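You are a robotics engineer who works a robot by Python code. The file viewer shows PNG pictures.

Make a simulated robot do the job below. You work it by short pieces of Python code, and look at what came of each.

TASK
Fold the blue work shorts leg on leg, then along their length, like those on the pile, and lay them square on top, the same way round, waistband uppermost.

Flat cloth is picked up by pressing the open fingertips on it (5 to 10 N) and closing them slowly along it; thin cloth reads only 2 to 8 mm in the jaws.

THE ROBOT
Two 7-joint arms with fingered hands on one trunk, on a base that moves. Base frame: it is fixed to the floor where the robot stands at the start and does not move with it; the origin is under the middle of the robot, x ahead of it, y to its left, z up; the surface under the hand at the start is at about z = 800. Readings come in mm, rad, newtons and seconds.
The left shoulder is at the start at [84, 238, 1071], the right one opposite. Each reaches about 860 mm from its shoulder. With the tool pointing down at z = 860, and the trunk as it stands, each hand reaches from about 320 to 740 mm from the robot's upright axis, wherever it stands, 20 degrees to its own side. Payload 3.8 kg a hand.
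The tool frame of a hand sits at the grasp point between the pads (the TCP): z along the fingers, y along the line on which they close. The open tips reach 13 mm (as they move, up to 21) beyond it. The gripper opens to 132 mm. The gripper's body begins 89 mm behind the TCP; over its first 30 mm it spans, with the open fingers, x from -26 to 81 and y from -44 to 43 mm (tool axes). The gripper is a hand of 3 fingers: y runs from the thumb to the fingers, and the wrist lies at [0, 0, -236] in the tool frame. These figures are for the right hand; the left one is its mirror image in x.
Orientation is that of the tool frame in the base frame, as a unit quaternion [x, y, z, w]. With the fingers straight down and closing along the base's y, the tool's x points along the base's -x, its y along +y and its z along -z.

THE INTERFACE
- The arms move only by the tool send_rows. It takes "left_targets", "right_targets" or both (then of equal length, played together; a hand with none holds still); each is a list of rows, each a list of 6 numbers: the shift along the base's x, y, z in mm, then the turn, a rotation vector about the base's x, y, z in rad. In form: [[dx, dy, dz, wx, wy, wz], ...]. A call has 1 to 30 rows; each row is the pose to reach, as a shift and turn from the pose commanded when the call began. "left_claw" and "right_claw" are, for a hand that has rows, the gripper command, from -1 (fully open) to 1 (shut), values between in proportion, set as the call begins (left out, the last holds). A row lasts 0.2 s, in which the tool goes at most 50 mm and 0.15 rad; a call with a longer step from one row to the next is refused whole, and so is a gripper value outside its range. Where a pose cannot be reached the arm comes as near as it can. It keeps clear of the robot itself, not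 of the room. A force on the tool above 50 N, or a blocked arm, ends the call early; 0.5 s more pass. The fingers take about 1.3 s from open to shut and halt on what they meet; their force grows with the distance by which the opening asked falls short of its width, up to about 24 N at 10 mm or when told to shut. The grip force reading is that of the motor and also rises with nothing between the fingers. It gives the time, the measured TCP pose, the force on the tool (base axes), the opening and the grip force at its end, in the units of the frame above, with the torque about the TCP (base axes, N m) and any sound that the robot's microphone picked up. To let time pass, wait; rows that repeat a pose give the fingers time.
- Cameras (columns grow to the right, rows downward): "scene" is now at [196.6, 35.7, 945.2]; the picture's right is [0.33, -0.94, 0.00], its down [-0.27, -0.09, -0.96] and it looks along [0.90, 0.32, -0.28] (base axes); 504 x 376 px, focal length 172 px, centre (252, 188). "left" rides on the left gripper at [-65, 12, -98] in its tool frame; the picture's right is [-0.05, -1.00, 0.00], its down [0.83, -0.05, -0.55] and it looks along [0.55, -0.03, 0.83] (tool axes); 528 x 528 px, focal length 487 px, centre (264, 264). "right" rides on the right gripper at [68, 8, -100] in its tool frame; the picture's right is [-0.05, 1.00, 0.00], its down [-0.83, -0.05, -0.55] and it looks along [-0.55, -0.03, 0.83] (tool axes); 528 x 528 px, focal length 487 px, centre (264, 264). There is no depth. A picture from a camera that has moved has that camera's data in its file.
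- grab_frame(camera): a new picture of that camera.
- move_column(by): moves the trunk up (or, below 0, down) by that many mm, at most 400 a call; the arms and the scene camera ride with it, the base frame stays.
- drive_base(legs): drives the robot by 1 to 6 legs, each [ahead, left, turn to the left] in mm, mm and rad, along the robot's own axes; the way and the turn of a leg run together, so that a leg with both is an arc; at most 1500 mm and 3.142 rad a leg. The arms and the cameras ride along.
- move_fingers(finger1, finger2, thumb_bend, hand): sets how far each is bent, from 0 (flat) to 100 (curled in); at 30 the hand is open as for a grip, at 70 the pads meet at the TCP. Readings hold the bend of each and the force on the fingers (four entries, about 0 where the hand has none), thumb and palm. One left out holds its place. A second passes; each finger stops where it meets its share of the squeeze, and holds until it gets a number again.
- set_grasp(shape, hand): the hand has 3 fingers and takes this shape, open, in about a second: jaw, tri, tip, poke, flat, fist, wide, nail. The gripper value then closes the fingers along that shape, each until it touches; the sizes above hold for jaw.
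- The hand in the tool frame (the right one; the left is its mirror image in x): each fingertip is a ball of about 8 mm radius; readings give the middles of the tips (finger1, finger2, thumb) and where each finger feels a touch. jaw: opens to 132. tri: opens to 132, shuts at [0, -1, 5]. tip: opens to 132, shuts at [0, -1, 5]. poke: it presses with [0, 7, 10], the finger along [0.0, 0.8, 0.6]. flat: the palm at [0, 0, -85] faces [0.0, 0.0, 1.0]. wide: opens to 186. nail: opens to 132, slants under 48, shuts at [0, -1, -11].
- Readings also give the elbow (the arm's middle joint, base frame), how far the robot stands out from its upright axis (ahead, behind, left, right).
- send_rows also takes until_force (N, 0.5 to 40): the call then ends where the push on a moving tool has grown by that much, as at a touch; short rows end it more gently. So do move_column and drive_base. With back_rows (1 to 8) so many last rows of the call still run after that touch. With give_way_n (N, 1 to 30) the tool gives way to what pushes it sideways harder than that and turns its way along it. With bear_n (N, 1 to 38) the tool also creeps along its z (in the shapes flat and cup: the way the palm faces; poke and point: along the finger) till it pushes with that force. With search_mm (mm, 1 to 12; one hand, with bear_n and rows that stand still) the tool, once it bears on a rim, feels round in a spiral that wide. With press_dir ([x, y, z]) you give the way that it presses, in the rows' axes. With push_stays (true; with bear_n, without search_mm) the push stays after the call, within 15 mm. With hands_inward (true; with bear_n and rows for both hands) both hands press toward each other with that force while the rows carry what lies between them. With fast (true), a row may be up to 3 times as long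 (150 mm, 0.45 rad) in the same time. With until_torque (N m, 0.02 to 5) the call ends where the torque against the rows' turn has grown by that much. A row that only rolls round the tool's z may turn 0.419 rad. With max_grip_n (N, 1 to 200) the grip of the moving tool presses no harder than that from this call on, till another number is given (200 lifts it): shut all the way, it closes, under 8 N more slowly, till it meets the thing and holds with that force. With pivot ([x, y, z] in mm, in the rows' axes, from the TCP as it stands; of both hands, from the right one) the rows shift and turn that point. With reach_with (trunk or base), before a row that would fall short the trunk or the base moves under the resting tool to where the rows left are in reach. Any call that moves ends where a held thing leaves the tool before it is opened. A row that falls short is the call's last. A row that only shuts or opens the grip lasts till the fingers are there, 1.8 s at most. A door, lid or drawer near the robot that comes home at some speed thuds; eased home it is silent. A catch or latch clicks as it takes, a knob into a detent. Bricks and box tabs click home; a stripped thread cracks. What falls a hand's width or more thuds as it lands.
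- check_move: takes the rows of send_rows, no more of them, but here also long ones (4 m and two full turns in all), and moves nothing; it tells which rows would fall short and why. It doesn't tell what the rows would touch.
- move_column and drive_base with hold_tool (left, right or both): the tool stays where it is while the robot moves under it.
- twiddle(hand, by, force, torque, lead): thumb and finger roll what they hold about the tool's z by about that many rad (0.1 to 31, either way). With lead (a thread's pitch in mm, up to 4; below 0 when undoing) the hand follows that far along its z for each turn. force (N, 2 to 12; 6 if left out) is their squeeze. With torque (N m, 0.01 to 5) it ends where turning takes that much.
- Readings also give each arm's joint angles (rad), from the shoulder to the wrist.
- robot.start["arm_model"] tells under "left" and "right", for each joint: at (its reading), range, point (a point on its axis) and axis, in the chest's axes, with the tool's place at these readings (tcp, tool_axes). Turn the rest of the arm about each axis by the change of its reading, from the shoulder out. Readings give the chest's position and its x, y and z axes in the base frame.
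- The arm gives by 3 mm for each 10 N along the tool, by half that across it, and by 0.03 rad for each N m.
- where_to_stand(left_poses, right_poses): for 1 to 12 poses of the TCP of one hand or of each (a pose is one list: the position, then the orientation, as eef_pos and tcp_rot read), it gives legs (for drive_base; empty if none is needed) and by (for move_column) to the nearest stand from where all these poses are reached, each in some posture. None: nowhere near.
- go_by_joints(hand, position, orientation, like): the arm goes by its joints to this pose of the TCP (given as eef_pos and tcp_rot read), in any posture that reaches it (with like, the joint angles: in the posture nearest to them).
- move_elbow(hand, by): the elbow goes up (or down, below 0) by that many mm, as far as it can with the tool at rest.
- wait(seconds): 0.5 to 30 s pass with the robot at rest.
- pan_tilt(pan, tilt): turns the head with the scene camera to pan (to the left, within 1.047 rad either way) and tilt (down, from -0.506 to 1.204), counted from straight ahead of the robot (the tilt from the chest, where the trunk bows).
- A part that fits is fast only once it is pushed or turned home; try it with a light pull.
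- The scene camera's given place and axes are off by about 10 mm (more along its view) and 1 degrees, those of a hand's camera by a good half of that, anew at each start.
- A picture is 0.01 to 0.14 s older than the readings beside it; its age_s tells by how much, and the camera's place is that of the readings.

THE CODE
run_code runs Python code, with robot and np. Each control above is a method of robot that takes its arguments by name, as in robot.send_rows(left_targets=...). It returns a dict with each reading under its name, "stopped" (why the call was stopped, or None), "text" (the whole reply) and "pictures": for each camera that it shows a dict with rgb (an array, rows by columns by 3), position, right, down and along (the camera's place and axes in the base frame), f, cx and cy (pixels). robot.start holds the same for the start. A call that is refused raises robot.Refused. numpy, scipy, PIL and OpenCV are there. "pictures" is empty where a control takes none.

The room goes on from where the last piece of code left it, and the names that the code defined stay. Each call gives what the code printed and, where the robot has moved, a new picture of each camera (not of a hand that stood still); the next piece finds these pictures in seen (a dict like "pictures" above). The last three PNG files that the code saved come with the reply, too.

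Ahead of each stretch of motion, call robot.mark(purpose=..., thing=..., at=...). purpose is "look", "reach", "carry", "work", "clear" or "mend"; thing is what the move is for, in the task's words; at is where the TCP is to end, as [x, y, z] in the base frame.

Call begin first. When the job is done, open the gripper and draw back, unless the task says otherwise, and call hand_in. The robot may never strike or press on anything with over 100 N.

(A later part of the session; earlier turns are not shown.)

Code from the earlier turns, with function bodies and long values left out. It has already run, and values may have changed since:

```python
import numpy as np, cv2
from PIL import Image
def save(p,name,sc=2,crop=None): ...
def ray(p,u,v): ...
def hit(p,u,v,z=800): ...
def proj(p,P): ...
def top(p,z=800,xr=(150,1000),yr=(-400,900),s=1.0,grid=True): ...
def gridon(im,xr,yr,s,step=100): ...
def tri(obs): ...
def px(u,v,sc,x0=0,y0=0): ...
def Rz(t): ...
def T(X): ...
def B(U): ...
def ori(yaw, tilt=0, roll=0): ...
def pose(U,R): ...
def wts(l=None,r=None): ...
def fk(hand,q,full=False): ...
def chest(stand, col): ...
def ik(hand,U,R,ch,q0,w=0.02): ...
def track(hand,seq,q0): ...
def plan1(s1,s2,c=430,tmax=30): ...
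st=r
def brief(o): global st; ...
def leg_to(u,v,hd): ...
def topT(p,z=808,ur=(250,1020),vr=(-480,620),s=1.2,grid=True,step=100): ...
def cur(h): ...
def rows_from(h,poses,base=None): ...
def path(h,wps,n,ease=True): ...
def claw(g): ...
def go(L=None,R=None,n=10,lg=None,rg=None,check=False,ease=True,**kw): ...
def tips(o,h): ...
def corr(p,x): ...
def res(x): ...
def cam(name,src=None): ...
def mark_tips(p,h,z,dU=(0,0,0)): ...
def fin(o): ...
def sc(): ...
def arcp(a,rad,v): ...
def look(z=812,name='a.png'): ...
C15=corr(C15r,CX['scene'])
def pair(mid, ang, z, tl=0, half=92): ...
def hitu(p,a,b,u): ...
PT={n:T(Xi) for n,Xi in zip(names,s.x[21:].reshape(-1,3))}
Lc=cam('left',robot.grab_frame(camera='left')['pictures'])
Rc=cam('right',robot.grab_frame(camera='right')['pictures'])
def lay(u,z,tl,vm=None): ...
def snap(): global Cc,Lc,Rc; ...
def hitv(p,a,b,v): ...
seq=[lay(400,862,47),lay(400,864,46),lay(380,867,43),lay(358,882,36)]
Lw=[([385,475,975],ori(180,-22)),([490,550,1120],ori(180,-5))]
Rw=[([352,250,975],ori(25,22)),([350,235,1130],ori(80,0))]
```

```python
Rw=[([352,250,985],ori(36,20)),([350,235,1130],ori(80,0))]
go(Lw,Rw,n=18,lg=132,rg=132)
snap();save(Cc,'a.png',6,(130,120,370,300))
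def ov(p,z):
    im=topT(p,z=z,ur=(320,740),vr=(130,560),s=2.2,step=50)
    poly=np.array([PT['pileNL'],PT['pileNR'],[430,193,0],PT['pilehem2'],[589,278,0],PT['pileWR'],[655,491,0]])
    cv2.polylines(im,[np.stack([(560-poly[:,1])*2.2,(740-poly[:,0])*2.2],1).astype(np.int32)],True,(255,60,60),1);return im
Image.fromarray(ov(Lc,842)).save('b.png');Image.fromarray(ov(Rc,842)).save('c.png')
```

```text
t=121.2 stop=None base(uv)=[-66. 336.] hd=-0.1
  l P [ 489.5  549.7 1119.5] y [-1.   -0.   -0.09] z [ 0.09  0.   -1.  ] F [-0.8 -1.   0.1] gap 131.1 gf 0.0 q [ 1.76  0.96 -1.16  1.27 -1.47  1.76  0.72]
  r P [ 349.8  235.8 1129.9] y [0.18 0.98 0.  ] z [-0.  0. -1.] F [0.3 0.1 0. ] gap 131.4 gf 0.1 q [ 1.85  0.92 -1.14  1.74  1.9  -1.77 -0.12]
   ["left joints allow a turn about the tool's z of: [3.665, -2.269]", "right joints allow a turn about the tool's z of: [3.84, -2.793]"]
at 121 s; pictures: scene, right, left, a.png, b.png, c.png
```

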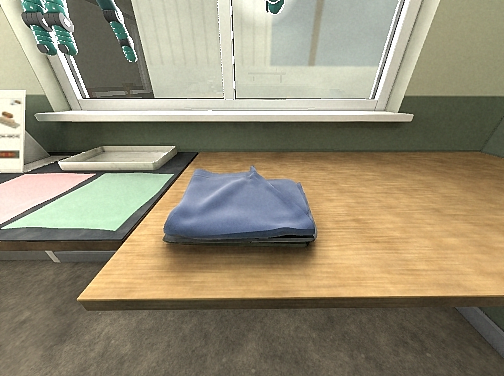

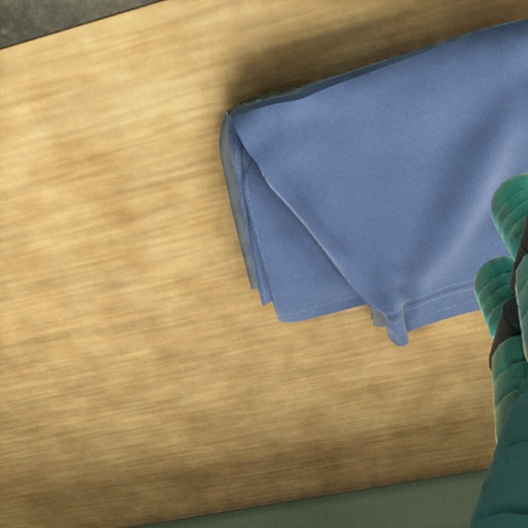

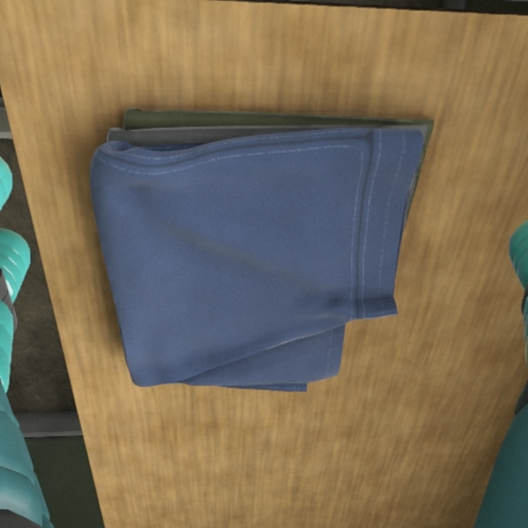

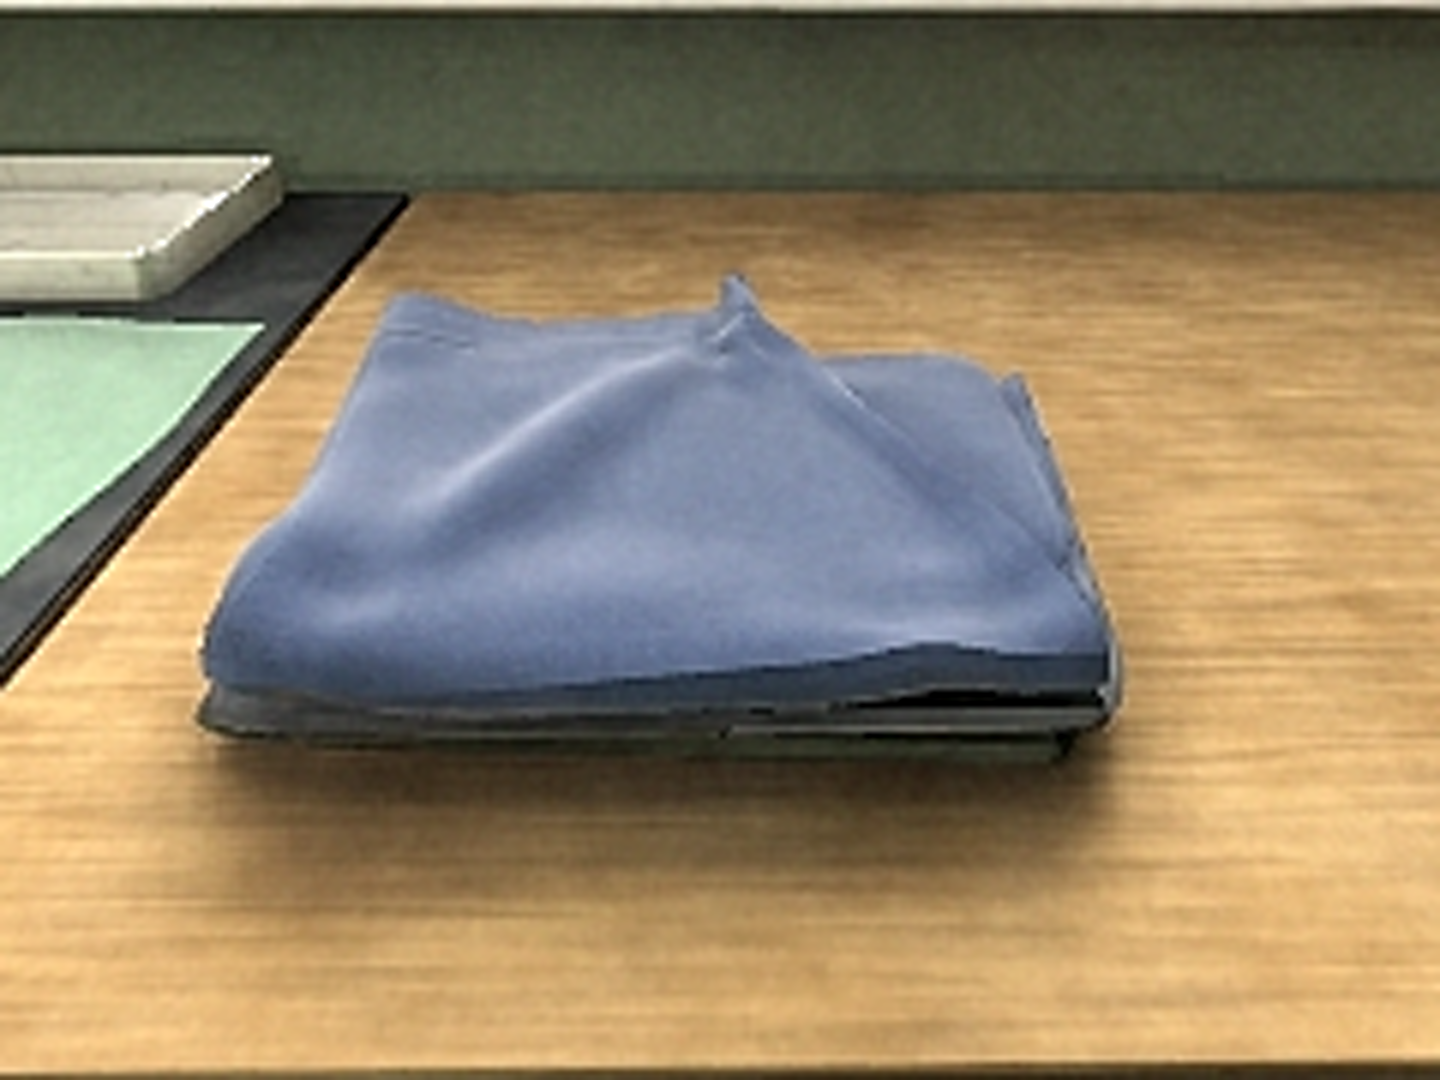

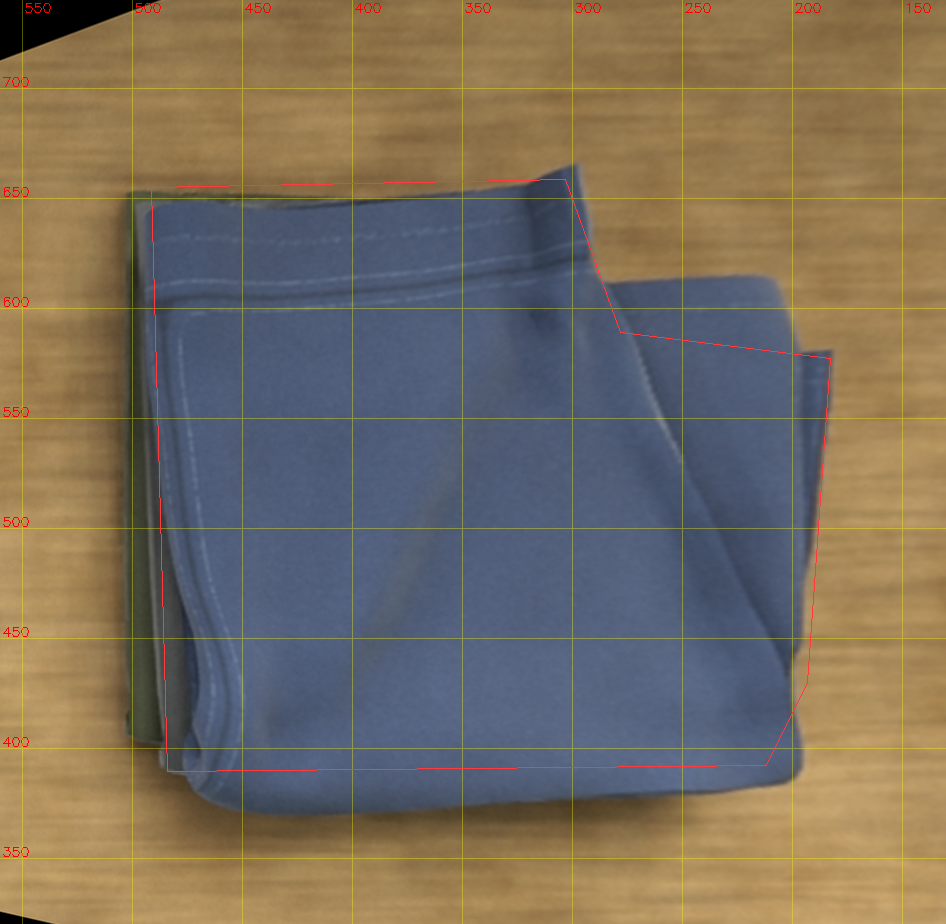

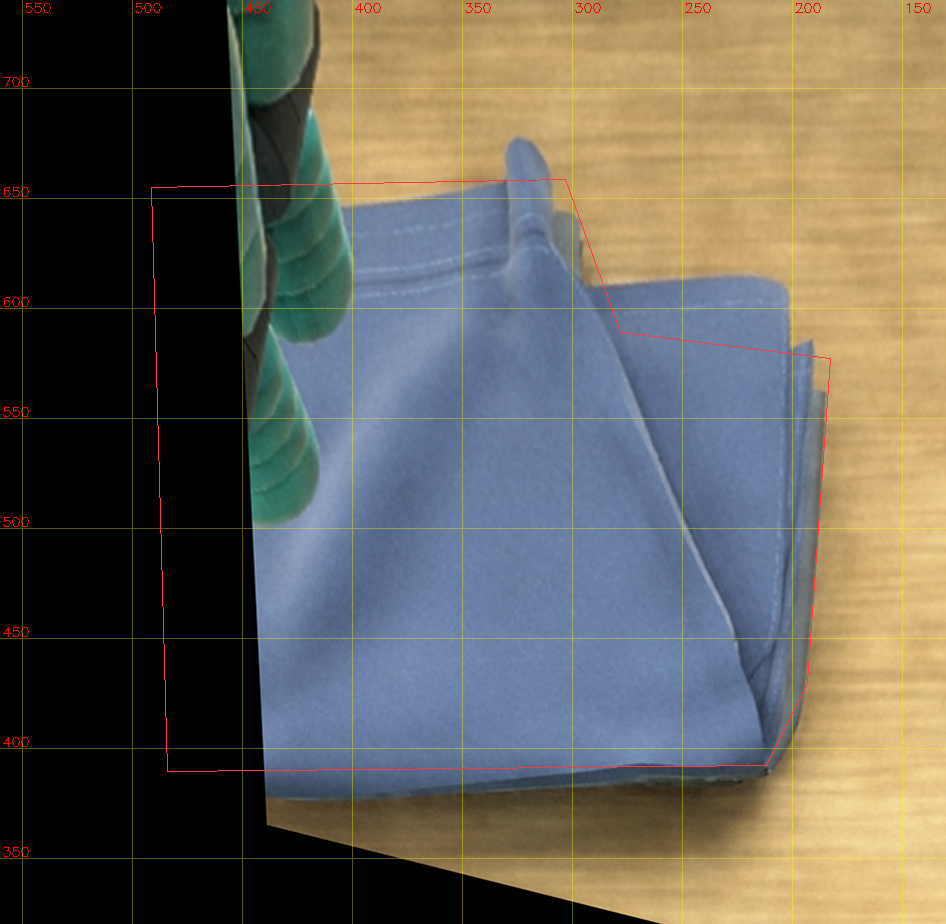

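```python
for n,o_ in (('waist R tip',[(Lc,397,314),(Rc,402,346),(Cc,*px(738,274,6,130,120))]),('waist L',[(Lc,423,133),(Cc,*px(400,294,6,130,120))]),('fold R',[(Lc,135,384),(Rc,231,113),(Cc,*px(1108,655,6,130,120))]),('fold L',[(Lc,93,155),(Cc,*px(204,655,6,130,120))]),('hem outer',[(Lc,307,391),(Rc,263,305),(Cc,*px(1022,374,6,130,120))]),('hem inner',[(Lc,339,375),(Rc,280,321),(Cc,*px(975,362,6,130,120))]),('grey hem',[(Rc,253,289),(C15,*px(1333,484,6,60,90))]),('grey NL',[(Lc,108,128),(Cc,*px(196,718,6,130,120))])):
    X,rs=tri(o_);print(n,T(X).round(),rs)
save(Lc,'a.png',3.5,(70,90,460,410));save(Rc,'b.png',3.5,(200,60,528,370))
```

```text
waist R tip [652. 320. 868.] [array([-0.6, -0.7]), array([0.9, 0.5]), array([ 0.4, -0. ])]
waist L [641. 493. 860.] [array([2. , 4.6]), array([-1.1,  0.8])]
fold R [389. 215. 855.] [array([-1.3, -1.6]), array([0.2, 1.7]), array([ 0.7, -0.4])]
fold L [381. 472. 861.] [array([0.2, 0.3]), array([-0.2,  0.1])]
hem outer [579. 192. 849.] [array([-0.3, -1.1]), array([-0.2, -0. ]), array([ 0.3, -0.4])]
hem inner [617. 203. 836.] [array([-0.9, -1.1]), array([1.3, 1.2]), array([ 0.6, -0. ])]
grey hem [580. 182. 816.] [array([ 0.1, -1.5]), array([ 0.5, -0.4])]
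grey NL [388. 484. 831.] [array([-0.4, -0.4]), array([ 0.2, -0.1])]
at 121 s; pictures: a.png, b.png
```

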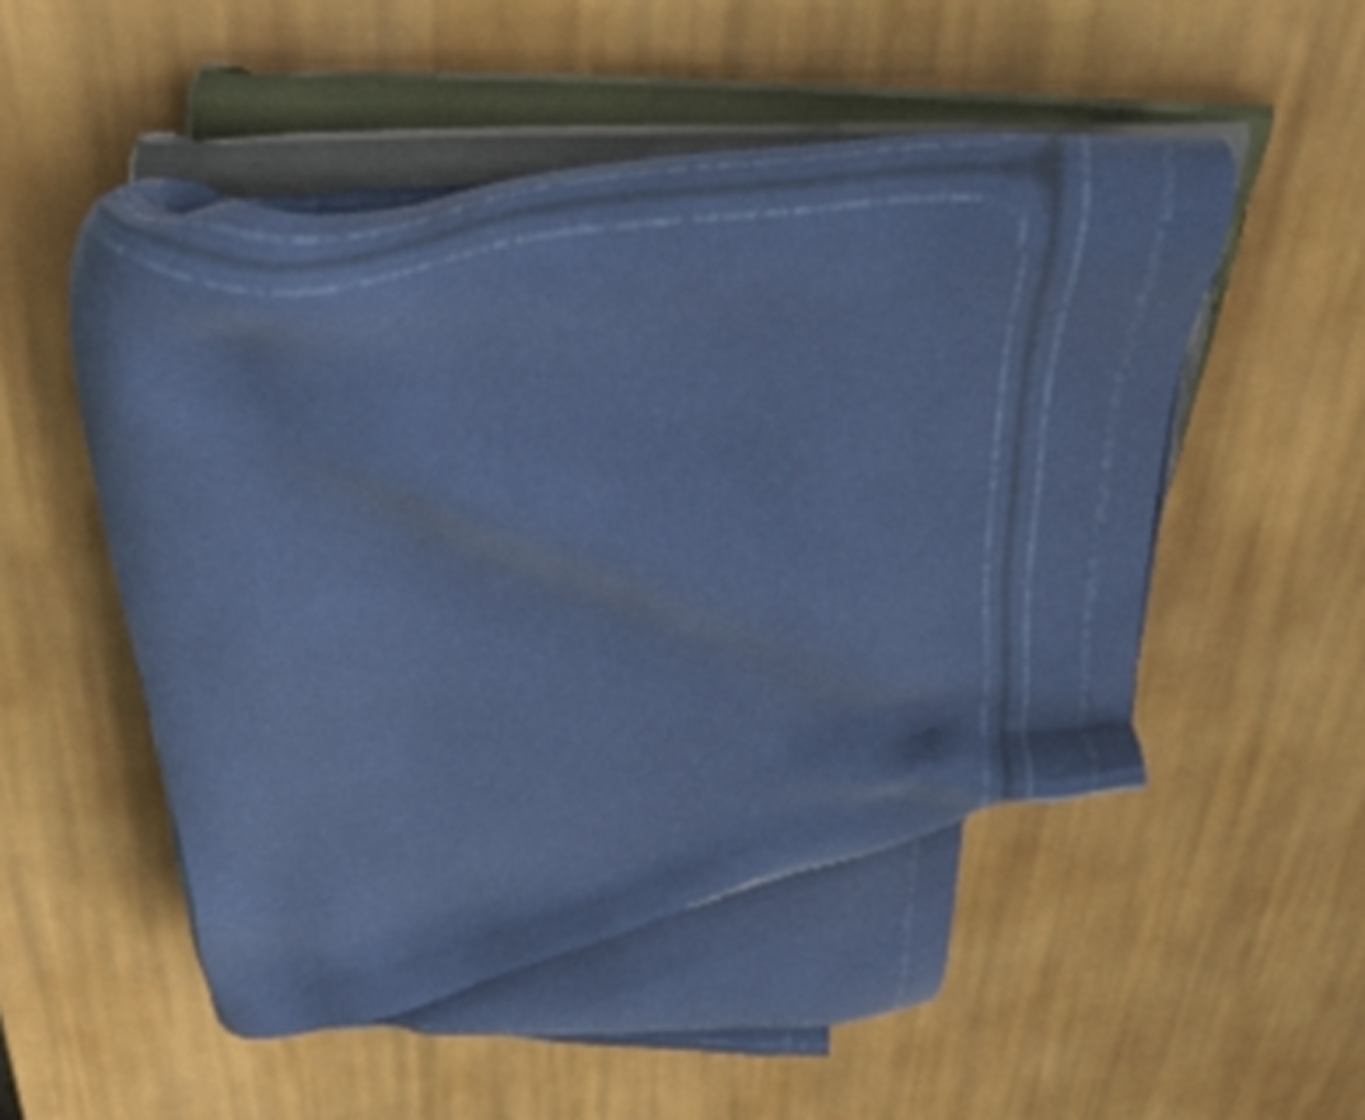

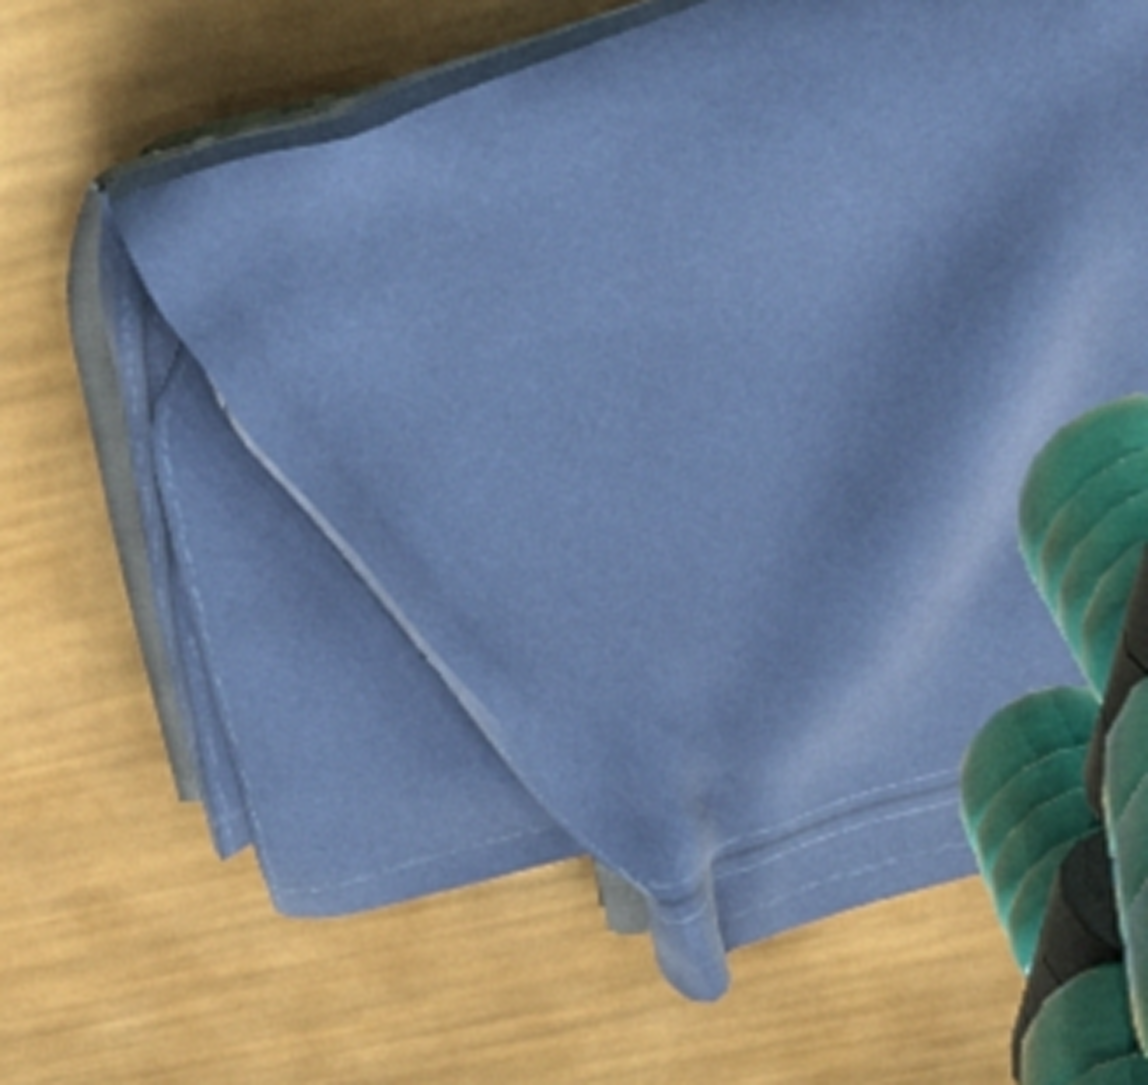

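Request:
hand_in()

```text
Handed in.
```

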